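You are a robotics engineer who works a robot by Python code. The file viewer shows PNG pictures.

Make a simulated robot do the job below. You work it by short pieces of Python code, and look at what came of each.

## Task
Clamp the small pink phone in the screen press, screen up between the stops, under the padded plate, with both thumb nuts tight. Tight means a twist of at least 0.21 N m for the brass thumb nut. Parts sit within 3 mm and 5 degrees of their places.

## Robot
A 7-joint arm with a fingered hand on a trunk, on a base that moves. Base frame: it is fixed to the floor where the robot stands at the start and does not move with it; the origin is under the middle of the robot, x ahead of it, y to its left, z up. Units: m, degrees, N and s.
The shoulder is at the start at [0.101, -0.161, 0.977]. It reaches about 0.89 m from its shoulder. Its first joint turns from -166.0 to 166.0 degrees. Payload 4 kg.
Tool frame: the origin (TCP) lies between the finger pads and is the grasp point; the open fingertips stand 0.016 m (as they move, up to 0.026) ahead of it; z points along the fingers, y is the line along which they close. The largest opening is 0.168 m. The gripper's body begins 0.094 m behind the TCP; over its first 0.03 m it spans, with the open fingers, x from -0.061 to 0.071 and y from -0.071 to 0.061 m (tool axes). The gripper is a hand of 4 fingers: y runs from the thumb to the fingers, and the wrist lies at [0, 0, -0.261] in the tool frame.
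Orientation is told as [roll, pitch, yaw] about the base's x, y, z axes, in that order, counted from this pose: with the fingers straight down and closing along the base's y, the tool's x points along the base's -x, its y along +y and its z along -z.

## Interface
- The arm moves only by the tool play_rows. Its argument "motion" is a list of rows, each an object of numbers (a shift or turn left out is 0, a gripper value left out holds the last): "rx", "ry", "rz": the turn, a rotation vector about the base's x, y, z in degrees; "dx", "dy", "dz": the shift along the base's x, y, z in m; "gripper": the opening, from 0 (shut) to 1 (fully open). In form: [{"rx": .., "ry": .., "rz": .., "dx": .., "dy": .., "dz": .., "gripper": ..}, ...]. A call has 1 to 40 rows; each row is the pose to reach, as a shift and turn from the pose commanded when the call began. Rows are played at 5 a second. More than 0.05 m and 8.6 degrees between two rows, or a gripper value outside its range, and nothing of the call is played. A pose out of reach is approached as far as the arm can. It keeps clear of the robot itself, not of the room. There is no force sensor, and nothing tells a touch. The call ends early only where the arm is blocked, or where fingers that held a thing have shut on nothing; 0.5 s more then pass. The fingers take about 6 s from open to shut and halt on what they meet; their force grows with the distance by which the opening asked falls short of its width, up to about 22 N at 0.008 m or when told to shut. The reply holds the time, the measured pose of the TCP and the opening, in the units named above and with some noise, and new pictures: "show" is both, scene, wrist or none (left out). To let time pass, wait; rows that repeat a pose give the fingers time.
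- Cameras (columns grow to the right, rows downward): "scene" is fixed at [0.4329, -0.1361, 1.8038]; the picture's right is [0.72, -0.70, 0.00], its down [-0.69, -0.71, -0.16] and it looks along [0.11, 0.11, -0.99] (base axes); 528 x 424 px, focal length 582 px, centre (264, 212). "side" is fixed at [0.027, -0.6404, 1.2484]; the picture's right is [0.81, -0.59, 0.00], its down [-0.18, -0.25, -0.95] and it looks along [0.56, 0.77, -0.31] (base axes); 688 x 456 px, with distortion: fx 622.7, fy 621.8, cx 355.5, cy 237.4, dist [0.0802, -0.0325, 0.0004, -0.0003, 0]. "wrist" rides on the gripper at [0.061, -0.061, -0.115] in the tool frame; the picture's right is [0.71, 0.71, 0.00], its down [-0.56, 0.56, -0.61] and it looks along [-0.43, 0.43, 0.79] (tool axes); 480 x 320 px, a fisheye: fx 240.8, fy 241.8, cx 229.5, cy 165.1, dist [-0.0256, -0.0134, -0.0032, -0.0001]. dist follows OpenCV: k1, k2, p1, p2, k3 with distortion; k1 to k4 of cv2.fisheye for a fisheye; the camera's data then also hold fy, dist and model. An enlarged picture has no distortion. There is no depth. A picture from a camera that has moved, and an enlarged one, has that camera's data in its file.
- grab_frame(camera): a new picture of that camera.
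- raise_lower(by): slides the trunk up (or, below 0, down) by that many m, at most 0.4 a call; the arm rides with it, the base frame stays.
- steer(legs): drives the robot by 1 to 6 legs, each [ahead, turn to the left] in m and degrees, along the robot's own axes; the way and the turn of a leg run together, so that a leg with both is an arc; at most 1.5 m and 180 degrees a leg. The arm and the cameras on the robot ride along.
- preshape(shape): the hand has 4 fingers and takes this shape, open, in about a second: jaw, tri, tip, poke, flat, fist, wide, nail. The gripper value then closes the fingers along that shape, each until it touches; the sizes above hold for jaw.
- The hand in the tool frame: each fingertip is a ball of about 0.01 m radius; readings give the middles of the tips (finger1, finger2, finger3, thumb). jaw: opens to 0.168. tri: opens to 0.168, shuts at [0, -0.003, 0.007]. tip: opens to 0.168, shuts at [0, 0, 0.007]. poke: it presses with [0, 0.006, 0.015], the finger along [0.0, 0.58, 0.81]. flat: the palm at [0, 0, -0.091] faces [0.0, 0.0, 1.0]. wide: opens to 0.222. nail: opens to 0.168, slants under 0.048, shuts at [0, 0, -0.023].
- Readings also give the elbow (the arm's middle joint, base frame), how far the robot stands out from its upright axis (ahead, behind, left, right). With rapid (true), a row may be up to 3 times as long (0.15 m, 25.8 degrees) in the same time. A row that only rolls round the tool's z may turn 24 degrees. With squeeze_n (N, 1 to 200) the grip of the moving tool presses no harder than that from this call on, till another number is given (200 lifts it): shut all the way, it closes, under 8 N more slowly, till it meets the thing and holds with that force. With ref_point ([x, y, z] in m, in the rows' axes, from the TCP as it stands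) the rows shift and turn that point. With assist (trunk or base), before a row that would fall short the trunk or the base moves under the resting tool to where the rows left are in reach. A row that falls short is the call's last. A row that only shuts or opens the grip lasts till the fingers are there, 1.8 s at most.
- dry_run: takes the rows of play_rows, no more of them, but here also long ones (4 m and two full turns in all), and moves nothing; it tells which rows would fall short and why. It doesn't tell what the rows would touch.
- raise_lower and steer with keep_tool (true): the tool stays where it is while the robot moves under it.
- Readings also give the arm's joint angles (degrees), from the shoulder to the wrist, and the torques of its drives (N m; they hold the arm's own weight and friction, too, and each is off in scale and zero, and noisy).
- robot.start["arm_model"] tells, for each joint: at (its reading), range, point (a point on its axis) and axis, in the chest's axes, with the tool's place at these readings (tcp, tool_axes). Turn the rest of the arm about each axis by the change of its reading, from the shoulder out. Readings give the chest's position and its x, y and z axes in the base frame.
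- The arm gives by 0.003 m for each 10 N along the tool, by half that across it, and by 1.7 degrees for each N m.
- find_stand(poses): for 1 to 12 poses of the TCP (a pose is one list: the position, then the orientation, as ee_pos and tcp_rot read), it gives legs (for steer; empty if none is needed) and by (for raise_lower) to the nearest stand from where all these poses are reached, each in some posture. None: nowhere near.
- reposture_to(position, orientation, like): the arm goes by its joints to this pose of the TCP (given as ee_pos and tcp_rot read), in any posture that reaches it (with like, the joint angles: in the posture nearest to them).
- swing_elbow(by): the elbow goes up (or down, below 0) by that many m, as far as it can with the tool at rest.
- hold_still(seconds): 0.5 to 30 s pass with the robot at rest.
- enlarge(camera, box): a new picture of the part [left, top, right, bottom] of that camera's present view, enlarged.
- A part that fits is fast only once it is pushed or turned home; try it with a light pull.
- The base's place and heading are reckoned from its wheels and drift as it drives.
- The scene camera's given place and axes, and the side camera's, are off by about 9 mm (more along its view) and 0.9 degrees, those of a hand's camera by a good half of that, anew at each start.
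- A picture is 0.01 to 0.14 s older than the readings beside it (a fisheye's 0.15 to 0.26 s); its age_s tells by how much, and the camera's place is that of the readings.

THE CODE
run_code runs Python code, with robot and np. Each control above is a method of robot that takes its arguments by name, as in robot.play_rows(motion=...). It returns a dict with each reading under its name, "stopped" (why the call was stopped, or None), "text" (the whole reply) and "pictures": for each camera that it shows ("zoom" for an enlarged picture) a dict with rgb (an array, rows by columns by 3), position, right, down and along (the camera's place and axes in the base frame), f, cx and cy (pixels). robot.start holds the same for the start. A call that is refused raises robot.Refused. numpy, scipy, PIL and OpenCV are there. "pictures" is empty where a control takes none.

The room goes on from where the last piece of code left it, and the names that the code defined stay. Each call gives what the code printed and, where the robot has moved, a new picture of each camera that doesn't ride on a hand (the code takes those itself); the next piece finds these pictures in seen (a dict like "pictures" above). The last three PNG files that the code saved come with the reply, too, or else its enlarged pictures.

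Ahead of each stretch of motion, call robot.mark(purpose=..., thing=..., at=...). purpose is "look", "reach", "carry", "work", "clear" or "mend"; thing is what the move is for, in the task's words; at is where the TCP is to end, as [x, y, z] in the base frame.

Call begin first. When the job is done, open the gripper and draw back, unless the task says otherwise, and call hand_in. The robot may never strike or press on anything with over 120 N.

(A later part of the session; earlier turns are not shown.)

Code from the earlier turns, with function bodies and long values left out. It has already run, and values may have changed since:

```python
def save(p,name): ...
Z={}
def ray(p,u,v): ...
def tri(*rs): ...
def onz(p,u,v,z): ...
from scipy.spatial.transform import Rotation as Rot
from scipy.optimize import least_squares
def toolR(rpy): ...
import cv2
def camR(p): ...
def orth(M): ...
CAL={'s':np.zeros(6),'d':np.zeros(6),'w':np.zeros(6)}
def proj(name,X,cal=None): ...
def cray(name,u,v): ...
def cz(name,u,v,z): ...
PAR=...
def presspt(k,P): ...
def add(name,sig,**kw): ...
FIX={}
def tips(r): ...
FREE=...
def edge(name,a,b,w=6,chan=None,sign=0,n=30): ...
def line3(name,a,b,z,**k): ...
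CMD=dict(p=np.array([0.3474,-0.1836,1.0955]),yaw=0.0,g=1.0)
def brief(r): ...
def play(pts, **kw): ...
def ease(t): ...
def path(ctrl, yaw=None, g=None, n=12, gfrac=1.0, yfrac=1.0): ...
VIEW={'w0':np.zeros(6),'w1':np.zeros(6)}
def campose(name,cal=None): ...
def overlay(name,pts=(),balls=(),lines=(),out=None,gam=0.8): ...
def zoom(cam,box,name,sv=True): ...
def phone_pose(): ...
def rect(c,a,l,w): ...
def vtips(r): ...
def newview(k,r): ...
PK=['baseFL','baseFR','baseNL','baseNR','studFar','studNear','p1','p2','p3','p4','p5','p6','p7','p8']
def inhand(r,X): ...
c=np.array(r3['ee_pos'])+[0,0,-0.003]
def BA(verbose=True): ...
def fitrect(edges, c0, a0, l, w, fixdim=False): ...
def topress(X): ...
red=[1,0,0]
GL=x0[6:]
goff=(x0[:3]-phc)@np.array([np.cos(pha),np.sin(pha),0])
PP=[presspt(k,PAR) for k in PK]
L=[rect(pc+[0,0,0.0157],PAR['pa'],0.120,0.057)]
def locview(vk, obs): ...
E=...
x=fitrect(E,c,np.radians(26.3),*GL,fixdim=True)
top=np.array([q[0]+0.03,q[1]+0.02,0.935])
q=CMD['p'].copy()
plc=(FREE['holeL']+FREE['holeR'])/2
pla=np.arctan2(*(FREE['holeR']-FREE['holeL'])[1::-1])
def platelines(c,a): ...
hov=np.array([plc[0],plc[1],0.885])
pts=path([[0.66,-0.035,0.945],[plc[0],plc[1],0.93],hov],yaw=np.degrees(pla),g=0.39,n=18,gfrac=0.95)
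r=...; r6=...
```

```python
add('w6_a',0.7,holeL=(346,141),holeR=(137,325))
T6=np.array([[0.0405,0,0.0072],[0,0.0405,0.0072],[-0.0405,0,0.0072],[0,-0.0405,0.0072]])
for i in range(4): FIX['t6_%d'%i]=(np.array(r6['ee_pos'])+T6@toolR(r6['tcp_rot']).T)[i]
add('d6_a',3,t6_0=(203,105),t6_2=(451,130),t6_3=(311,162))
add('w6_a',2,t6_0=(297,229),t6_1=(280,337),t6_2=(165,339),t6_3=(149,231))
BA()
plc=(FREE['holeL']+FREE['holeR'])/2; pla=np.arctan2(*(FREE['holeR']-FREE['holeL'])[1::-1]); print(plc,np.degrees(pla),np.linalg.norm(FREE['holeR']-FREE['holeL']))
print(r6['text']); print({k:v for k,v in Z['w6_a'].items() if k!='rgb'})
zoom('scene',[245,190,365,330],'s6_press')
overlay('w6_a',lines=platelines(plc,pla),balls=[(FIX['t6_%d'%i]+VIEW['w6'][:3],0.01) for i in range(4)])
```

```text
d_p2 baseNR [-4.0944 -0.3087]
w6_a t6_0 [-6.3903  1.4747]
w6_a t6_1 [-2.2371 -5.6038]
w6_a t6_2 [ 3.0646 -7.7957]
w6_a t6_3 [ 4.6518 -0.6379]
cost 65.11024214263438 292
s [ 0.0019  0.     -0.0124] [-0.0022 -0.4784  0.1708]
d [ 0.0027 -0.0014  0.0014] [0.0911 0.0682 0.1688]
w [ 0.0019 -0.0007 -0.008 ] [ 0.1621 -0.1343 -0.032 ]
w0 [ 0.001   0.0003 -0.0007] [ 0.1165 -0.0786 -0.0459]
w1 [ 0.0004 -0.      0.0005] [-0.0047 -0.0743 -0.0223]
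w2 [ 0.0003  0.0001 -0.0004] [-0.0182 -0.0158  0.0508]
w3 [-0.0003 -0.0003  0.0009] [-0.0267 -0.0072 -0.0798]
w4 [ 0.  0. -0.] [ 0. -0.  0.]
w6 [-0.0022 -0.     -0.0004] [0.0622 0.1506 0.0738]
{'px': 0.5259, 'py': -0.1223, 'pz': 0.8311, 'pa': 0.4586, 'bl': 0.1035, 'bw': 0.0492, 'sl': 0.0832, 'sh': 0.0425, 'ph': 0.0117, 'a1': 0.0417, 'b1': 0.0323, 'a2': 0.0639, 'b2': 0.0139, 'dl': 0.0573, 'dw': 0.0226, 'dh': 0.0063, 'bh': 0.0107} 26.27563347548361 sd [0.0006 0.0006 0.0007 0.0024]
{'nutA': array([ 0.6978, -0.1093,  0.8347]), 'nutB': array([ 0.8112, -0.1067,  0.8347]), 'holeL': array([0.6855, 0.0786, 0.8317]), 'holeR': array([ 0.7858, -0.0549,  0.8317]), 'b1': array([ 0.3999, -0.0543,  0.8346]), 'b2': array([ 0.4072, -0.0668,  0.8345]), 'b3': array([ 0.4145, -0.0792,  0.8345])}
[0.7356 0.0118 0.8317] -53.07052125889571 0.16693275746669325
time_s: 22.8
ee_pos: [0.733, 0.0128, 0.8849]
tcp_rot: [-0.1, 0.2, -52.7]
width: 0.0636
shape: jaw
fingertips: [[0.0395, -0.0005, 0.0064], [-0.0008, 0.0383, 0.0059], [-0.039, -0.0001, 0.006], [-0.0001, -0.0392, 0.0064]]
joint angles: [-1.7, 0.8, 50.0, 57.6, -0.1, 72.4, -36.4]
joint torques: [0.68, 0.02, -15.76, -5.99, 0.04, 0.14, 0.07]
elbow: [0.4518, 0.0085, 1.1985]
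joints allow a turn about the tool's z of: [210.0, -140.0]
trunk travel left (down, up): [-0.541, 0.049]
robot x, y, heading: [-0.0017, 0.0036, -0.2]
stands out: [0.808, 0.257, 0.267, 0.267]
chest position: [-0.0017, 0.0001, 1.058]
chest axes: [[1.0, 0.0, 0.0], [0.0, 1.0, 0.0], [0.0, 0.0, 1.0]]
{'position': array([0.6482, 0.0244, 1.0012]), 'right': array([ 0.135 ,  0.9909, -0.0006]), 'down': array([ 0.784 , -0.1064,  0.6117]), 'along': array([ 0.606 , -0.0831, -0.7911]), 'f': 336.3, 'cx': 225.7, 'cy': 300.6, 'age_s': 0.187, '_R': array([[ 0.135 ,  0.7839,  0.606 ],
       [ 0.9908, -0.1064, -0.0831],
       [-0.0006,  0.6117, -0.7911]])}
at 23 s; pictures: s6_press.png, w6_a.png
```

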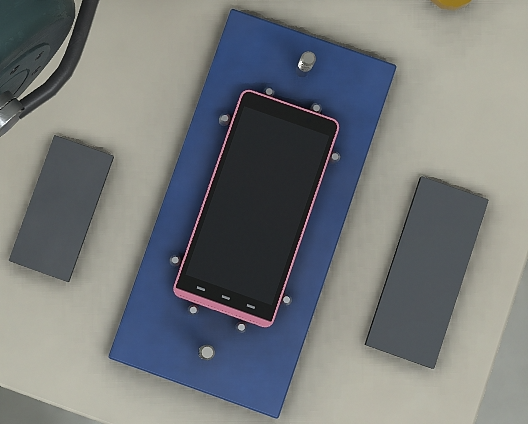

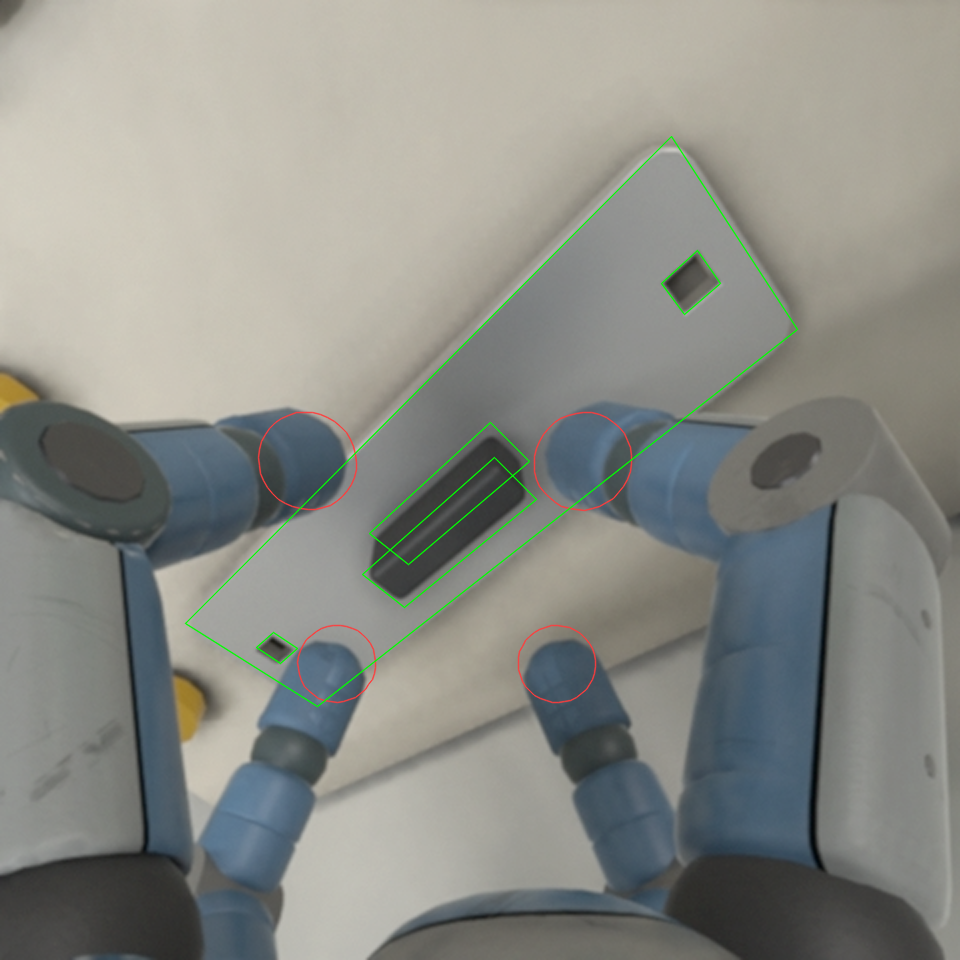

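```python
T6[:,:2]*=0.0425/0.0405
for i in range(4): FIX['t6_%d'%i]=(np.array(r6['ee_pos'])+T6@toolR(r6['tcp_rot']).T)[i]
VSIG=[0.0013,0.15]
BA()
plc=(FREE['holeL']+FREE['holeR'])/2; pla=np.arctan2(*(FREE['holeR']-FREE['holeL'])[1::-1])
tgt=plc-VIEW['w6'][:3]+[0,0,0.0200]; yw=np.degrees(pla-VIEW['w6'][5]); print(tgt,yw)
robot.mark(purpose='reach',thing='padded plate',at=list(tgt))
r=play(path([[tgt[0],tgt[1],0.878],[tgt[0],tgt[1],0.868],tgt],yaw=yw,n=7)); brief(r); r7=r; newview('w7',r7); print(r['chest position'])
zoom('side',[400,255,540,345],'d7_a',0);zoom('wrist',[110,10,360,270],'w7_a',0)
B=[(x,0.01) for x in tips(r7)]
overlay('d7_a',lines=platelines(plc,pla),balls=B);overlay('w7_a',lines=platelines(plc,pla),balls=B)
```

```text
d6_a t6_0 [-8.5084  1.2178]
d_p2 baseNR [-4.053  -0.3563]
w2_a t2_3 [2.4823 4.6185]
w6_a t6_2 [ 0.8614 -5.2955]
cost 58.72412012860195 292
s [ 0.002   0.0001 -0.0119] [-0.0231 -0.4823  0.1389]
d [ 0.0033 -0.0013  0.0015] [0.0935 0.0352 0.1693]
w [ 0.0018 -0.0011 -0.0084] [ 0.1393 -0.1219 -0.0503]
w0 [ 0.0014  0.0004 -0.001 ] [ 0.0916 -0.0598 -0.0404]
w1 [0.0004 0.     0.0005] [ 0.0026 -0.0603 -0.0172]
w2 [ 0.0002  0.0002 -0.0004] [-0.0208 -0.0112  0.0467]
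w3 [-0.0004 -0.0002  0.001 ] [-0.0268 -0.0029 -0.0785]
w4 [-0.  0. -0.] [ 0.  0. -0.]
w6 [-0.0024 -0.0003 -0.0003] [0.0374 0.1065 0.0707]
{'px': 0.5257, 'py': -0.1227, 'pz': 0.8313, 'pa': 0.4591, 'bl': 0.1034, 'bw': 0.0491, 'sl': 0.0831, 'sh': 0.0424, 'ph': 0.0117, 'a1': 0.0416, 'b1': 0.0323, 'a2': 0.0638, 'b2': 0.0139, 'dl': 0.0572, 'dw': 0.0226, 'dh': 0.0063, 'bh': 0.0107} 26.306211548101594 sd [0.0008 0.0008 0.0009 0.0026]
{'nutA': array([ 0.6975, -0.1096,  0.8348]), 'nutB': array([ 0.8108, -0.1069,  0.8348]), 'holeL': array([0.6849, 0.0782, 0.8319]), 'holeR': array([ 0.7853, -0.0552,  0.8319]), 'b1': array([ 0.3998, -0.0548,  0.8348]), 'b2': array([ 0.407 , -0.0673,  0.8347]), 'b3': array([ 0.4144, -0.0797,  0.8347])}
[0.7375 0.0118 0.8522] -53.09532618192848
{'stopped': None, 'time_s': 24.6, 'ee_pos': [0.7368, 0.0117, 0.8519], 'tcp_rot': [0.0, 0.1, -53.2], 'width': 0.0653, 'fingertips': [[0.0412, -0.0001, 0.0074], [0.0004, 0.0422, 0.0062], [-0.0431, -0.0001, 0.0073], [-0.0001, -0.0433, 0.0059]], 'joint angles': [-1.6, 0.8, 53.3, 58.4, -0.1, 68.4, -36.0], 'joint torques': [0.57, -0.17, -16.33, -5.51, 0.04, 0.01, 0.03]}
[-0.0016, 0.0002, 1.058]
at 25 s; pictures: scene, side, d7_a.png, w7_a.png
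```

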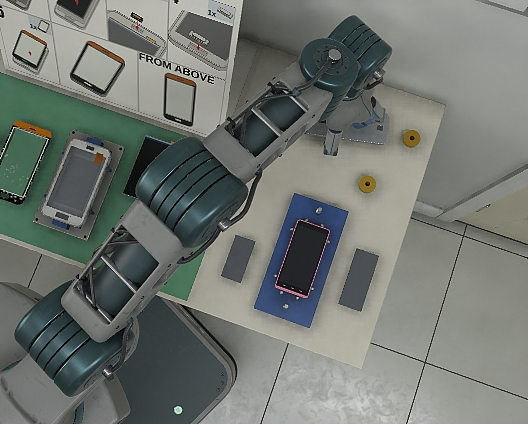

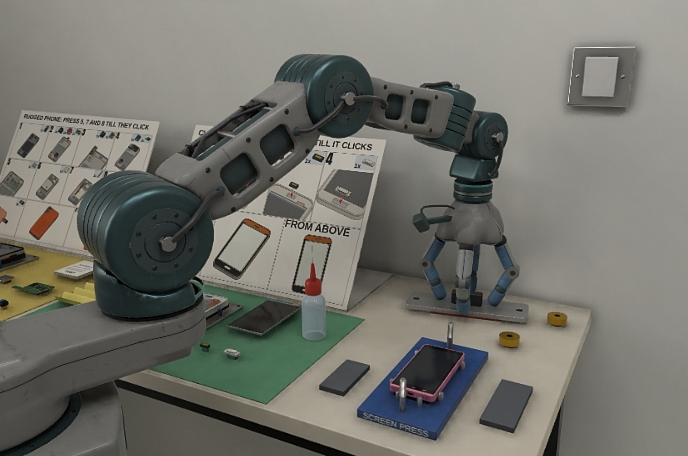

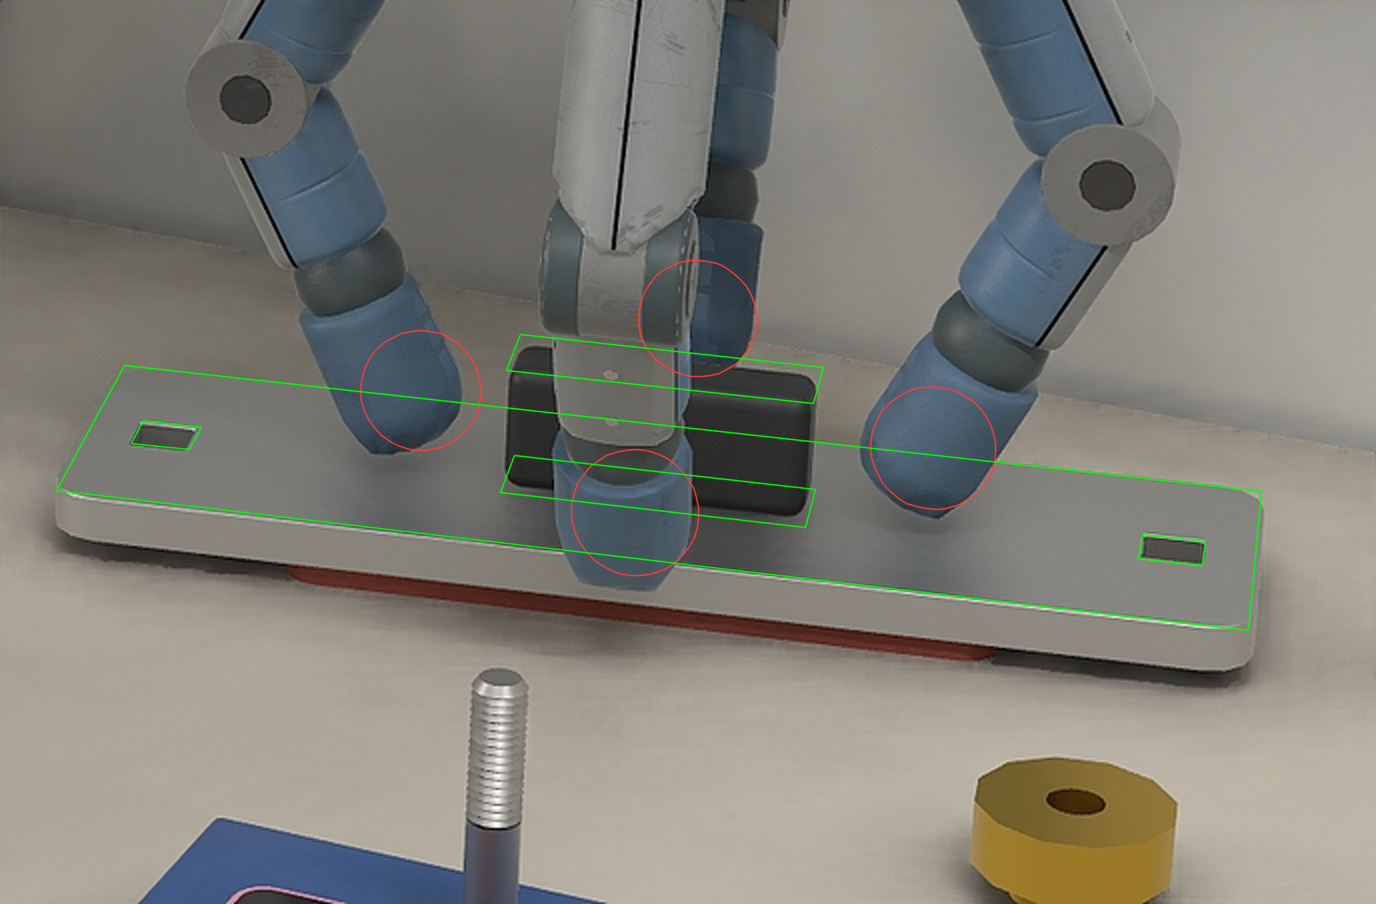

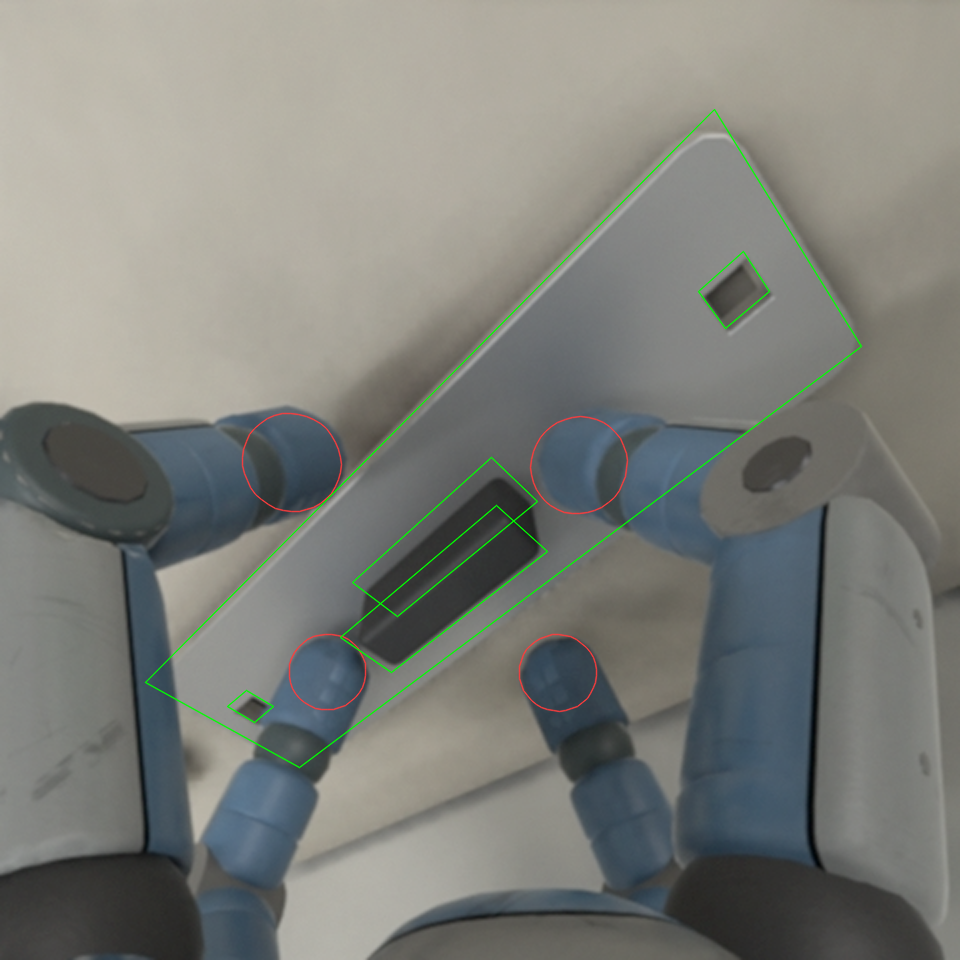

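```python
r=play([(CMD['p'],CMD['yaw'],0.0)]*2,squeeze_n=20); brief(r); r8=r; newview('w8',r8)
zoom('side',[400,255,540,345],'d8_a',0);zoom('wrist',[110,10,360,270],'w8_a',0)
B=[(x,0.01) for x in tips(r8)]
overlay('d8_a',lines=platelines(plc,pla),balls=B);overlay('w8_a',lines=platelines(plc,pla),balls=B)
```

```text
{'stopped': None, 'time_s': 28.0, 'ee_pos': [0.737, 0.0117, 0.8521], 'tcp_rot': [0.0, 0.1, -53.2], 'width': 0.0225, 'fingertips': [[0.0324, 0.0003, 0.0062], [-0.0002, 0.0149, 0.0063], [-0.033, 0.0005, 0.006], [0.0, -0.0123, 0.0062]], 'joint angles': [-1.6, 0.8, 53.3, 58.3, 0.0, 68.5, -36.0], 'joint torques': [0.7, -0.13, -17.62, -6.72, 0.0, 0.18, 0.05]}
at 28 s; pictures: scene, side, d8_a.png, w8_a.png
```

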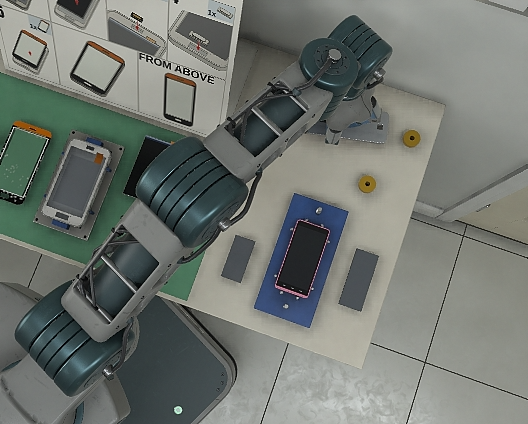

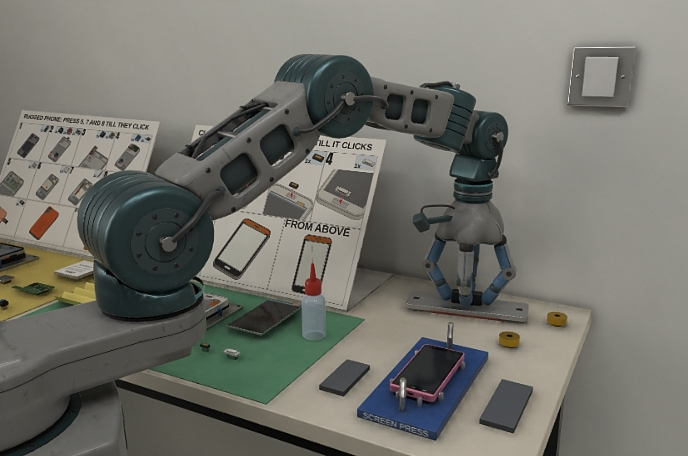

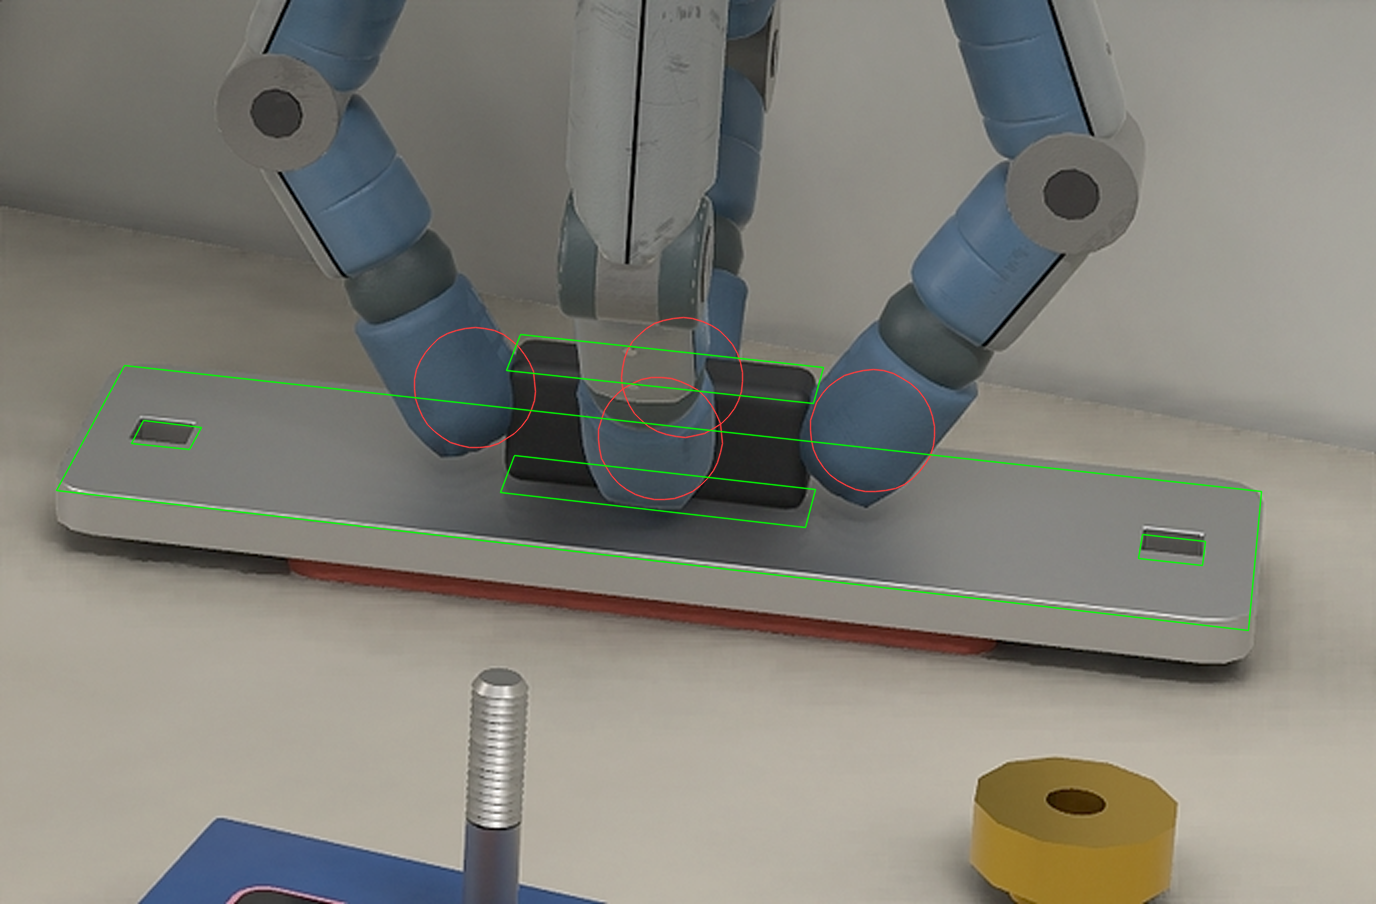

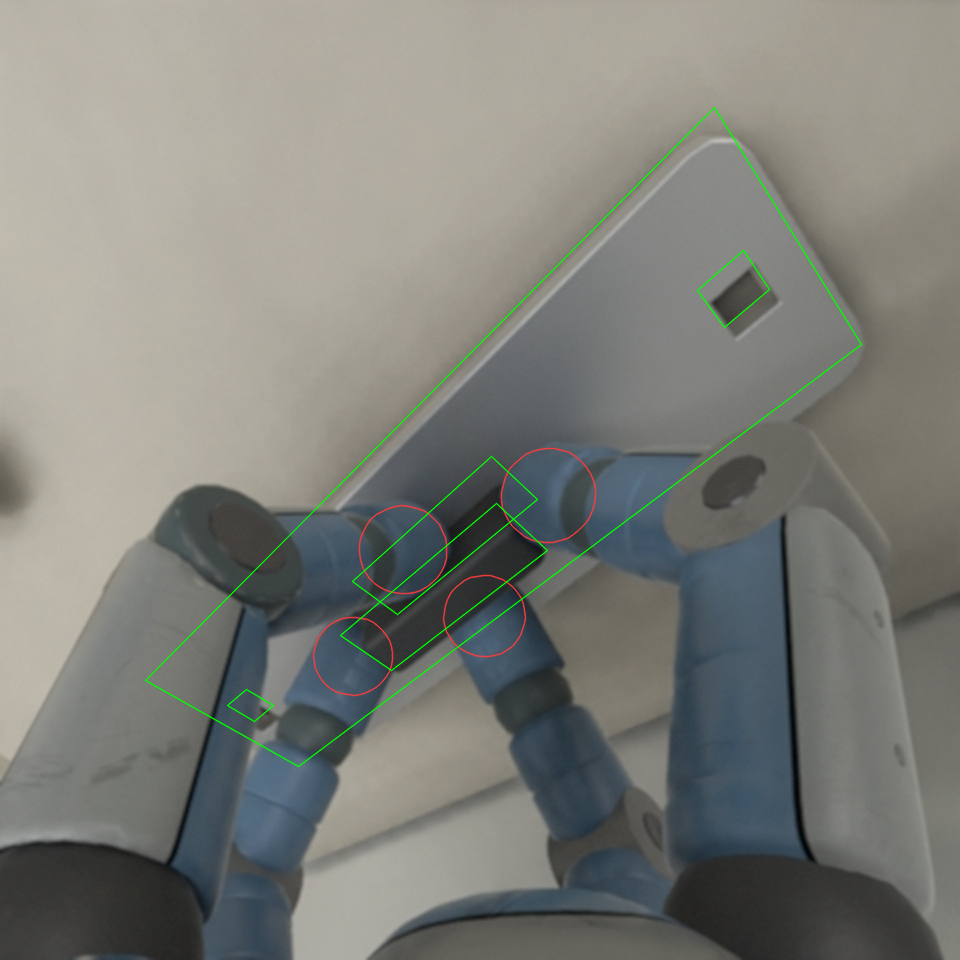

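```python
pc=np.array([PAR['px'],PAR['py'],PAR['pz']]); PP=[presspt(k,PAR) for k in PK]
up=np.array([np.cos(PAR['pa']),np.sin(PAR['pa']),0]); vp=np.array([-up[1],up[0],0])
hov=np.array([pc[0]+0.0005,pc[1],0.908])-0.001*vp
p0=CMD['p'].copy()
robot.mark(purpose='carry',thing='padded plate',at=[hov[0],hov[1],0.878])
pts=path([p0+[0,0,0.05],p0+[0,0,0.11],hov+[0,0,0.05],hov+[0,0,0.03],hov],yaw=np.degrees(PAR['pa']),n=22)
pts=[(p,CMD['yaw']+(np.degrees(PAR['pa'])-CMD['yaw'])*ease(np.clip((i-1)/18,0,1)),None) for i,(p,y,g) in enumerate(pts)]
r=play(pts); brief(r); r9=r; newview('w9',r9); print(r['chest position'])
zoom('side',[345,290,505,430],'d9_a');zoom('wrist',[110,10,360,270],'w9_a');zoom('wrist',[240,20,380,140],'w9_b')
```

```text
{'stopped': None, 'time_s': 33.0, 'ee_pos': [0.5288, -0.1233, 0.9088], 'tcp_rot': [-0.2, 0.1, 26.3], 'width': 0.0221, 'fingertips': [[0.0314, 0.0003, 0.0065], [-0.0002, 0.0149, 0.0063], [-0.0314, 0.0002, 0.0056], [0.0, -0.0123, 0.0062]], 'joint angles': [21.1, -9.8, 7.2, 119.7, 0.4, 53.2, -127.9], 'joint torques': [0.65, -0.1, -9.13, -6.0, 0.07, 0.03, 0.06]}
[-0.0015, 0.0001, 1.0577]
at 33 s; pictures: scene, side, d9_a.png, w9_a.png, w9_b.png
```

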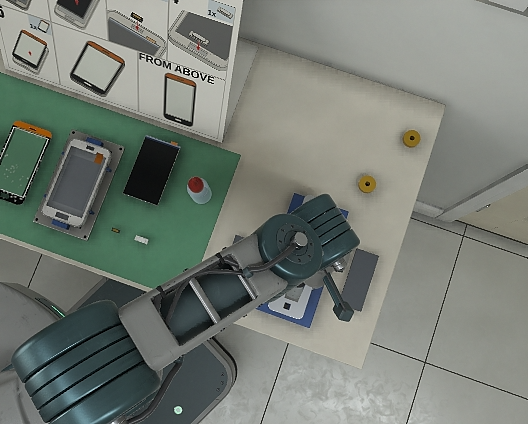

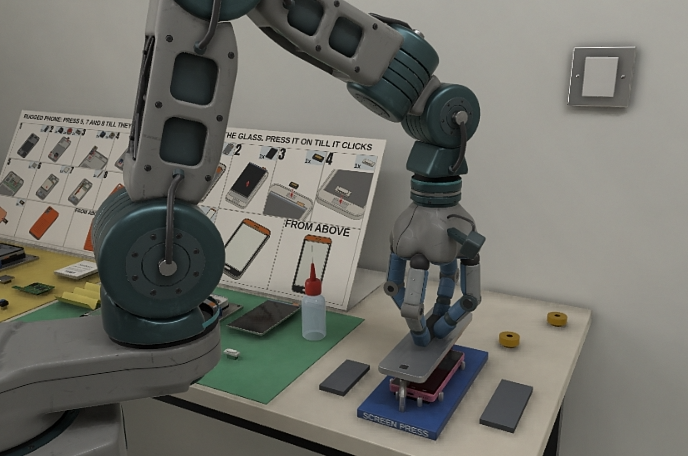

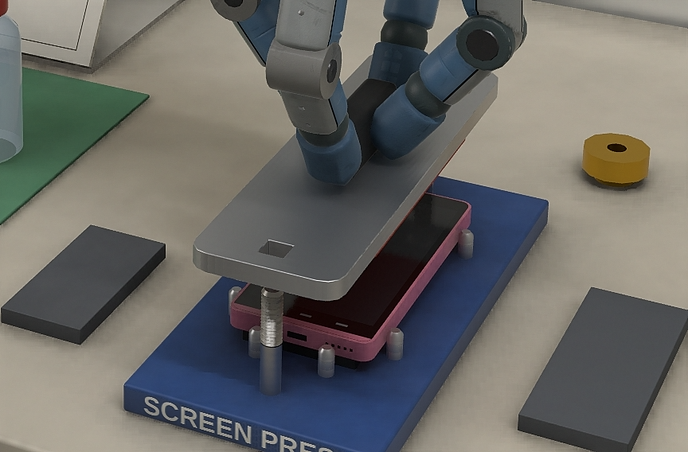

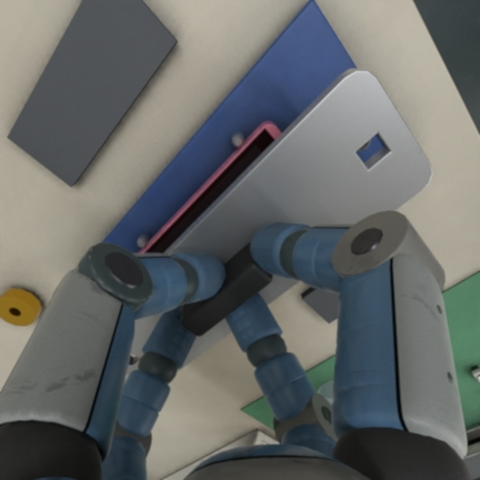

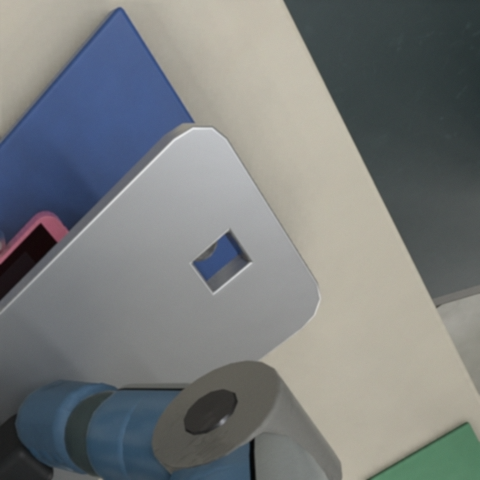

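```python
zoom('scene',[245,265,333,335],'s9_a');zoom('side',[370,290,490,400],'d9_b');zoom('side',[372,345,442,391],'d9_c')
print(proj('s9_a',presspt('studNear',PAR)))
```

```text
[248.002  249.5789]
at 33 s; pictures: s9_a.png, d9_b.png, d9_c.png
```

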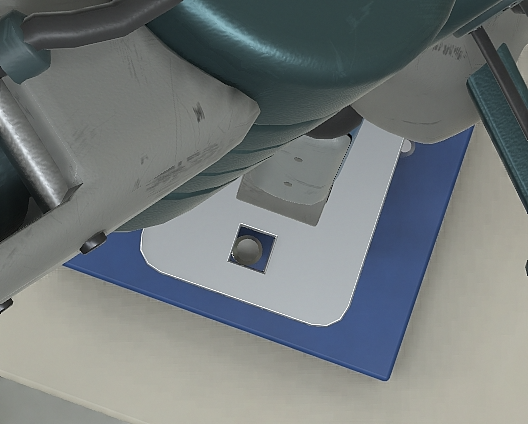

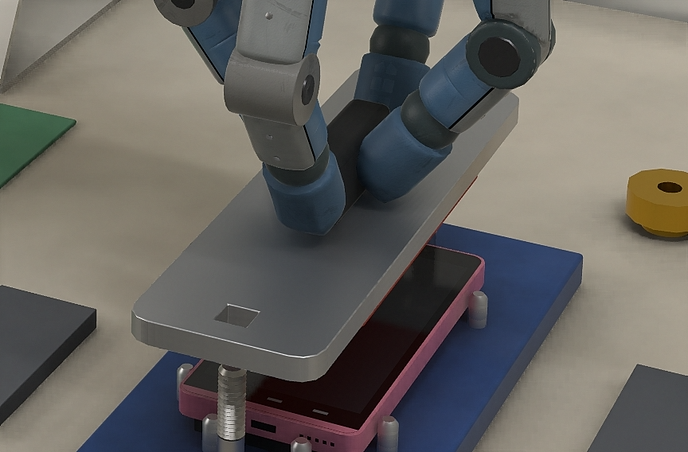

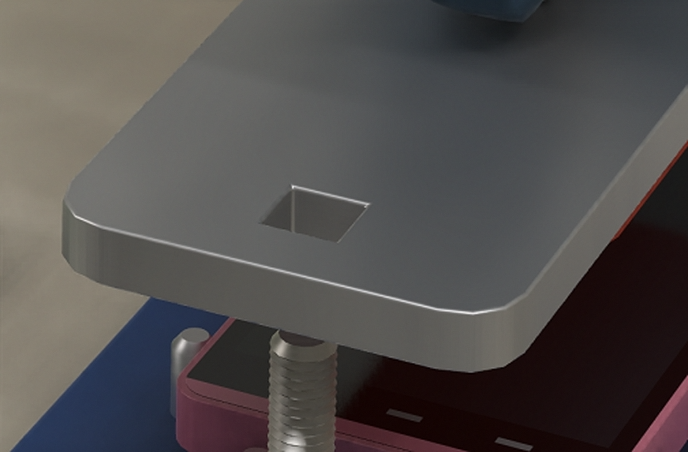

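```python
locview('w9',[('w9_a',presspt('p8',PAR),(238,142.5)),('w9_a',presspt('p4',PAR),(141,244)),('w9_b',presspt('baseNR',PAR),(120,7)),('w9_a',FREE['nutA'],(15,311.5))])
PW,PL=0.028,0.097
def fitplate(points,edges,c0,a0):
    def res(x):
        R=Rot.from_euler('xyz',x[3:6]).as_matrix();r=[];W,L,T=x[6:9]
        for n,X,uv in points: r+=list(proj(n,x[:3]+R@np.array(X))-uv)
        for n,sd,pq in edges:
            A,B={'L':((L,W,0),(-L,W,0)),'R':((L,-W,0),(-L,-W,0)),'Rb':((L,-W,-T),(-L,-W,-T)),'N':((-L,W,0),(-L,-W,0)),'Nb':((-L,W,-T),(-L,-W,-T)),'F':((L,W,0),(L,-W,0))}[sd]
            a,b=proj(n,[x[:3]+R@A,x[:3]+R@B]);t=(b-a)/np.linalg.norm(b-a)
            r+=[t[0]*(p-a)[1]-t[1]*(p-a)[0] for p in pq]
        return np.r_[r,(W-PW)/0.001,(L-PL)/0.001,(T-0.008)/0.0005]
    s=least_squares(res,np.r_[c0,0,0,a0,PW,PL,0.008],x_scale=0.001,loss='soft_l1');x=s.x
    R=Rot.from_euler('xyz',x[3:6]).as_matrix()
    print('rpy',np.degrees(x[3:6]),'dims',x[6:],'res',np.round(s.fun,1)); print('sd',np.sqrt(np.diag(np.linalg.inv(s.jac.T@s.jac))))
    for k in(-1,0,1): print(k,topress(x[:3]+R@[k*PAR['sl'],0,-0.008])-[k*PAR['sl'],0,PAR['sh']])
    return x
hn=[-PAR['sl'],0,0]
pts_=[('s9_a',hn,(252.5,248.3)),('d9_c',hn,(314.5,213.7)),('w9_b',hn,(222.3,262))]
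ed=[('s9_a','R',edge('s9_a',(401,145),(351,295),w=3)),('s9_a','N',edge('s9_a',(165,274),(295,320),w=3)),
('d9_b','L',edge('d9_b',(145,290),(255,177),w=3)),('d9_b','L',edge('d9_b',(325,103),(352,76),w=3)),('d9_b','Rb',edge('d9_b',(482,172),(513,130),w=3)),('d9_b','Rb',edge('d9_b',(332,364),(358,331),w=3)),
('d9_c','Nb',edge('d9_c',(110,288),(420,362),w=5)),
('w9_a','Rb',edge('w9_a',(335,80),(170,244),w=3)),('w9_a','L',edge('w9_a',(185,365),(228,332),w=4)),('w9_a','L',edge('w9_a',(398,206),(422,188),w=4))]
x=fitplate(pts_,ed,pc+[0,0,0.058],PAR['pa']); print(np.degrees(PAR['pa']))
def platelines6(x):
    R=Rot.from_euler('xyz',x[3:6]).as_matrix()
    return [[x[:3]+R@q for q in Lq] for Lq in [rect(np.zeros(3),0,2*x[7],2*x[6]),rect(np.array([0,0,-x[8]]),0,2*x[7],2*x[6]),rect(np.array([PAR['sl'],0,0]),0,0.0102,0.0102),rect(np.array(hn),0,0.0102,0.0102)]]
overlay('d9_b',lines=platelines6(x));overlay('w9_a',lines=platelines6(x))
```

```text
w9 [ 0.0002 -0.0001 -0.0008] [ 0.0329 -0.026  -0.026 ] res 0.767309639985001
rpy [ 0.0315  0.0354 26.7759] dims [0.0285 0.0966 0.0078] res [-0.   0.6 -0.7 -0.4 -2.  -0.3  0.3  0.5  0.1 -0.   0.3  0.2  0.  -0.1
 -0.  -0.2  0.3  0.1  0.  -0.1 -0.8 -0.8  0.4  0.5 -0.1 -0.5  0.5 -0.4
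 -0.4]
sd [0.0002 0.0004 0.0007 0.0053 0.0076 0.0049 0.0001 0.0003 0.0002]
-1 [ 0.0004 -0.0006  0.0075]
0 [0.0004 0.0001 0.0074]
1 [0.0004 0.0008 0.0074]
26.306211548101594
at 33 s; pictures: d9_b.png, w9_a.png
```

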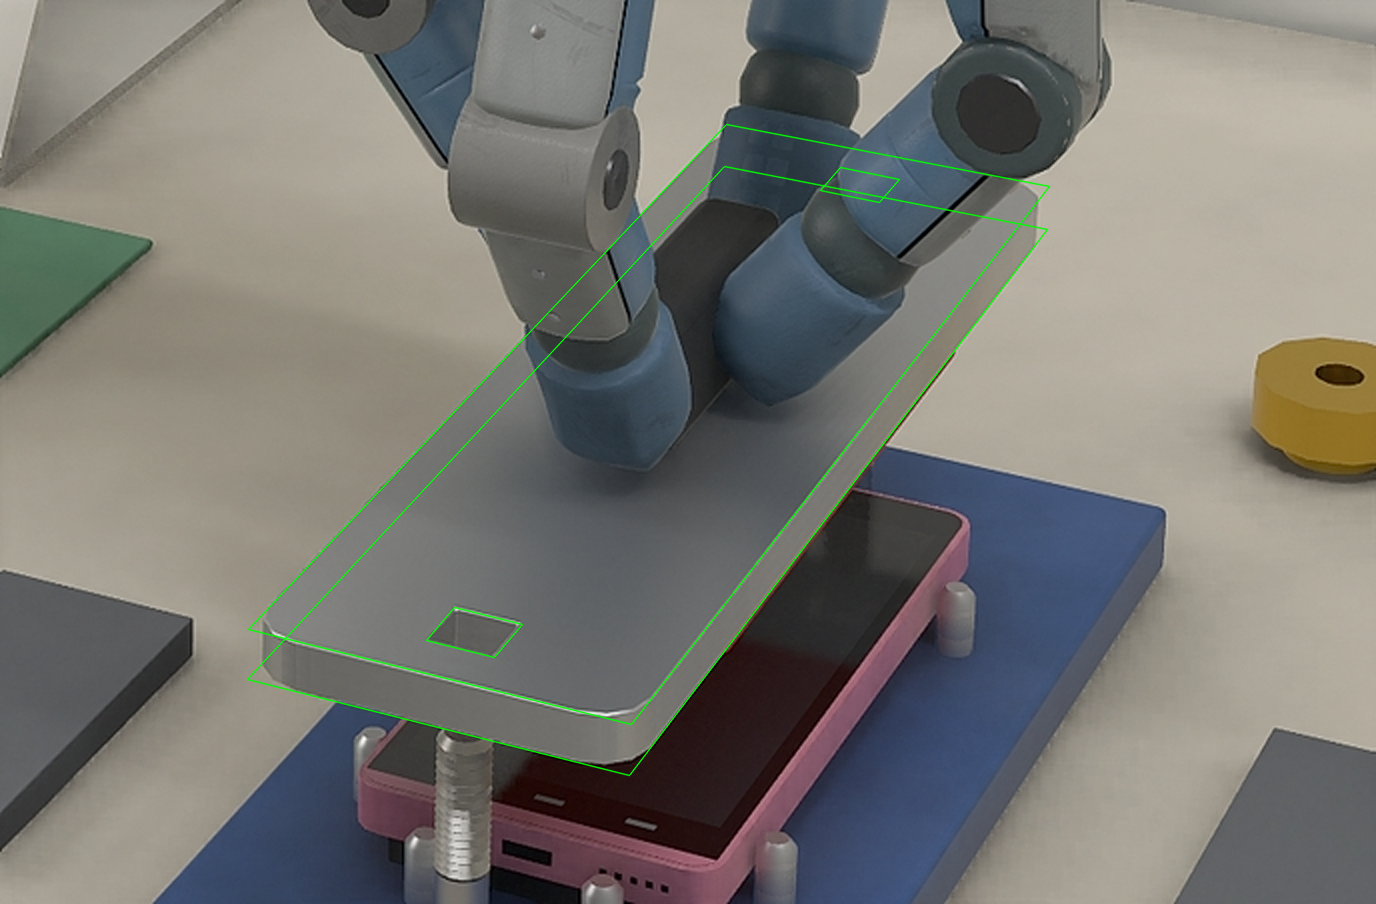

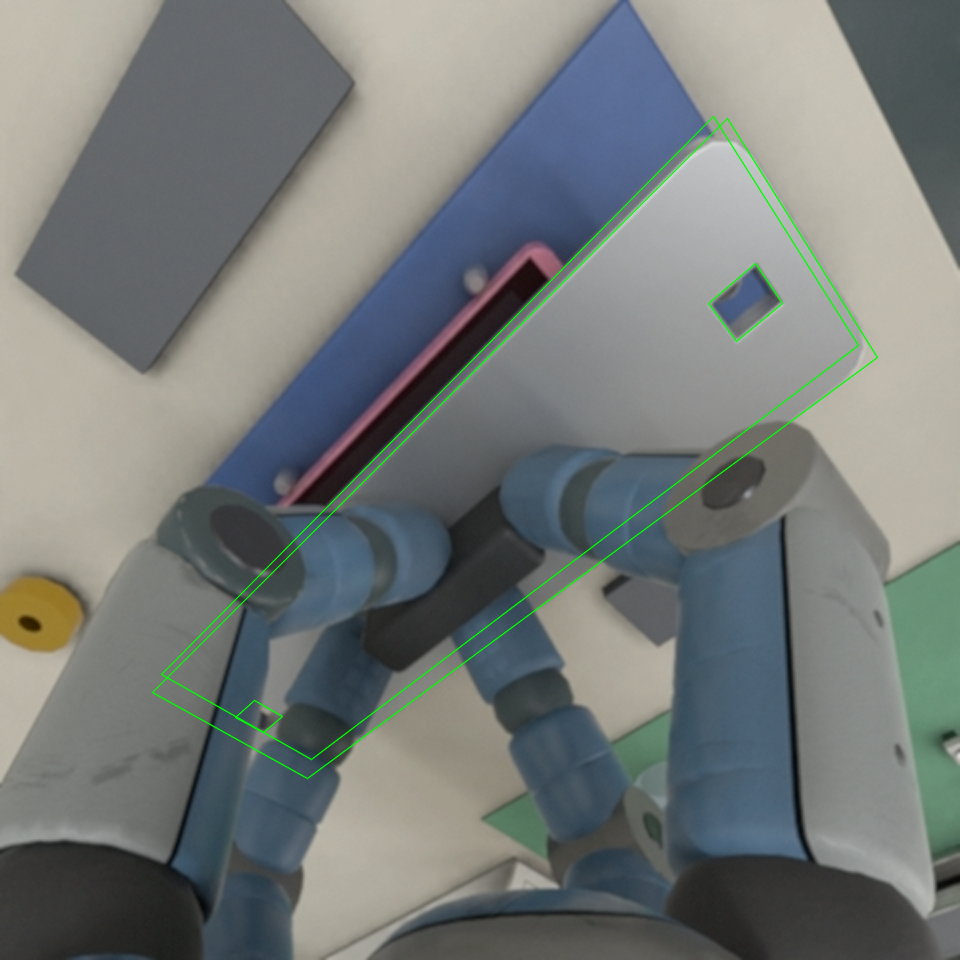

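```python
q=CMD['p']-0.0004*up-0.0001*vp; yw=CMD['yaw']-0.5
robot.mark(purpose='carry',thing='padded plate',at=[q[0],q[1],0.8775])
r=play([(np.array([q[0],q[1],z]),yw,None) for z in (0.9068,0.9048,0.9025,0.9002,0.898,0.8957,0.8935)]); brief(r); r10=r
zoom('scene',[245,265,333,335],'s10_a');zoom('side',[360,300,500,430],'d10_b');zoom('wrist',[110,10,360,270],'w10_a')
```

```text
{'stopped': None, 'time_s': 34.9, 'ee_pos': [0.5273, -0.1252, 0.8934], 'tcp_rot': [-0.1, 0.2, 25.8], 'width': 0.0228, 'fingertips': [[0.0317, -0.0006, 0.0052], [-0.0002, 0.0149, 0.0063], [-0.0314, 0.0002, 0.0056], [0.0, -0.0123, 0.0062]], 'joint angles': [21.1, -9.8, 8.9, 121.0, 0.4, 50.2, -127.5], 'joint torques': [0.76, -0.08, -9.39, -5.59, 0.06, -0.04, 0.06]}
at 35 s; pictures: scene, side, s10_a.png, d10_b.png, w10_a.png
```

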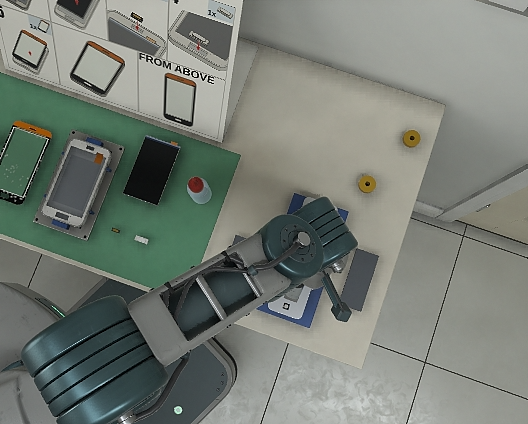

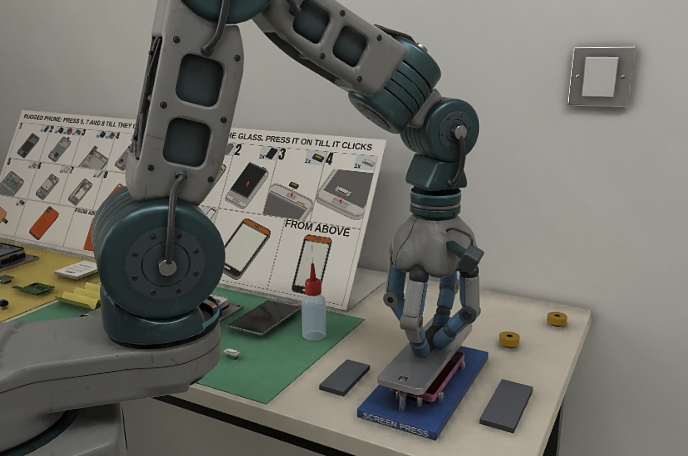

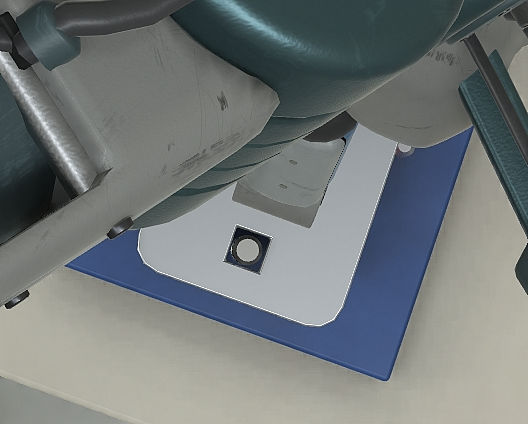

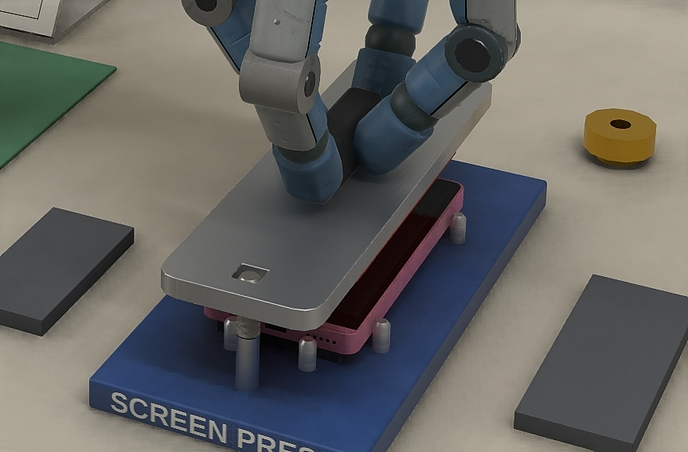

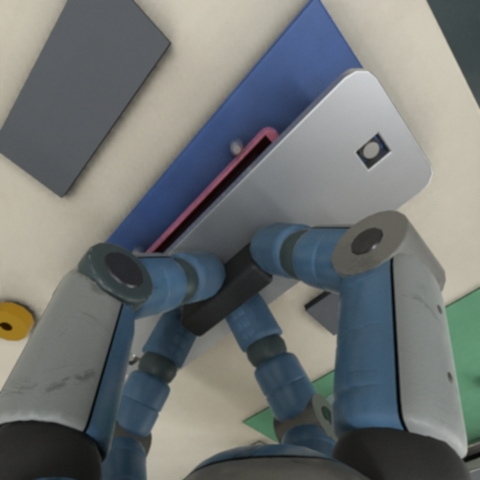

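```python
q=CMD['p'].copy(); yw=CMD['yaw']
r=play([(np.array([q[0],q[1],z]),yw,None) for z in (0.891,0.888,0.885,0.882,0.8798,0.8783,0.8773)]); brief(r); r11=r
zoom('side',[360,300,500,430],'d11_b')
zoom('scene',[335,160,400,212],'s11_nA');zoom('scene',[380,112,445,164],'s11_nB')
def nutfit(name,z):
    im=Z[name]['rgb'].astype(float); m=((im[...,0]-im[...,2])>55).astype(np.uint8)
    cs,_=cv2.findContours(m,cv2.RETR_EXTERNAL,cv2.CHAIN_APPROX_NONE); c=max(cs,key=len)[:,0]
    P=np.array([cz(name,u,v,z)[:2] for u,v in c]); return P
for nm,k in(('s11_nA','nutA'),('s11_nB','nutB')):
    P=nutfit(nm,FREE[k][2])-FREE[k][:2]; th=np.arctan2(P[:,1],P[:,0]); rr=np.hypot(*P.T); sel=np.abs(th-0.08)<1.35
    A=np.c_[np.ones(sel.sum()),np.cos(th[sel]),np.sin(th[sel]),np.cos(12*th[sel]),np.sin(12*th[sel])]
    co=np.linalg.lstsq(A,rr[sel],rcond=None)[0]; print(k,co*1000,'corner at',np.degrees(np.arctan2(co[4],co[3]))/12)
```

```text
{'stopped': None, 'time_s': 37.6, 'ee_pos': [0.5269, -0.1249, 0.8783], 'tcp_rot': [-0.2, 0.1, 25.8], 'width': 0.0221, 'fingertips': [[0.0312, 0.0004, 0.0056], [-0.0002, 0.0149, 0.0063], [-0.0314, 0.0002, 0.0056], [0.0, -0.0123, 0.0062]], 'joint angles': [21.2, -9.9, 10.8, 122.4, 0.3, 46.8, -127.4], 'joint torques': [0.9, -0.03, -9.58, -4.88, -0.02, 0.05, 0.06]}
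nutA [14.4904 -0.1571 -0.0242 -0.0307 -0.2045] corner at -8.212214009591483
nutB [14.4741  0.0228  0.0277  0.0198  0.2028] corner at 7.034427089013789
at 38 s; pictures: scene, side, d11_b.png, s11_nA.png, s11_nB.png
```

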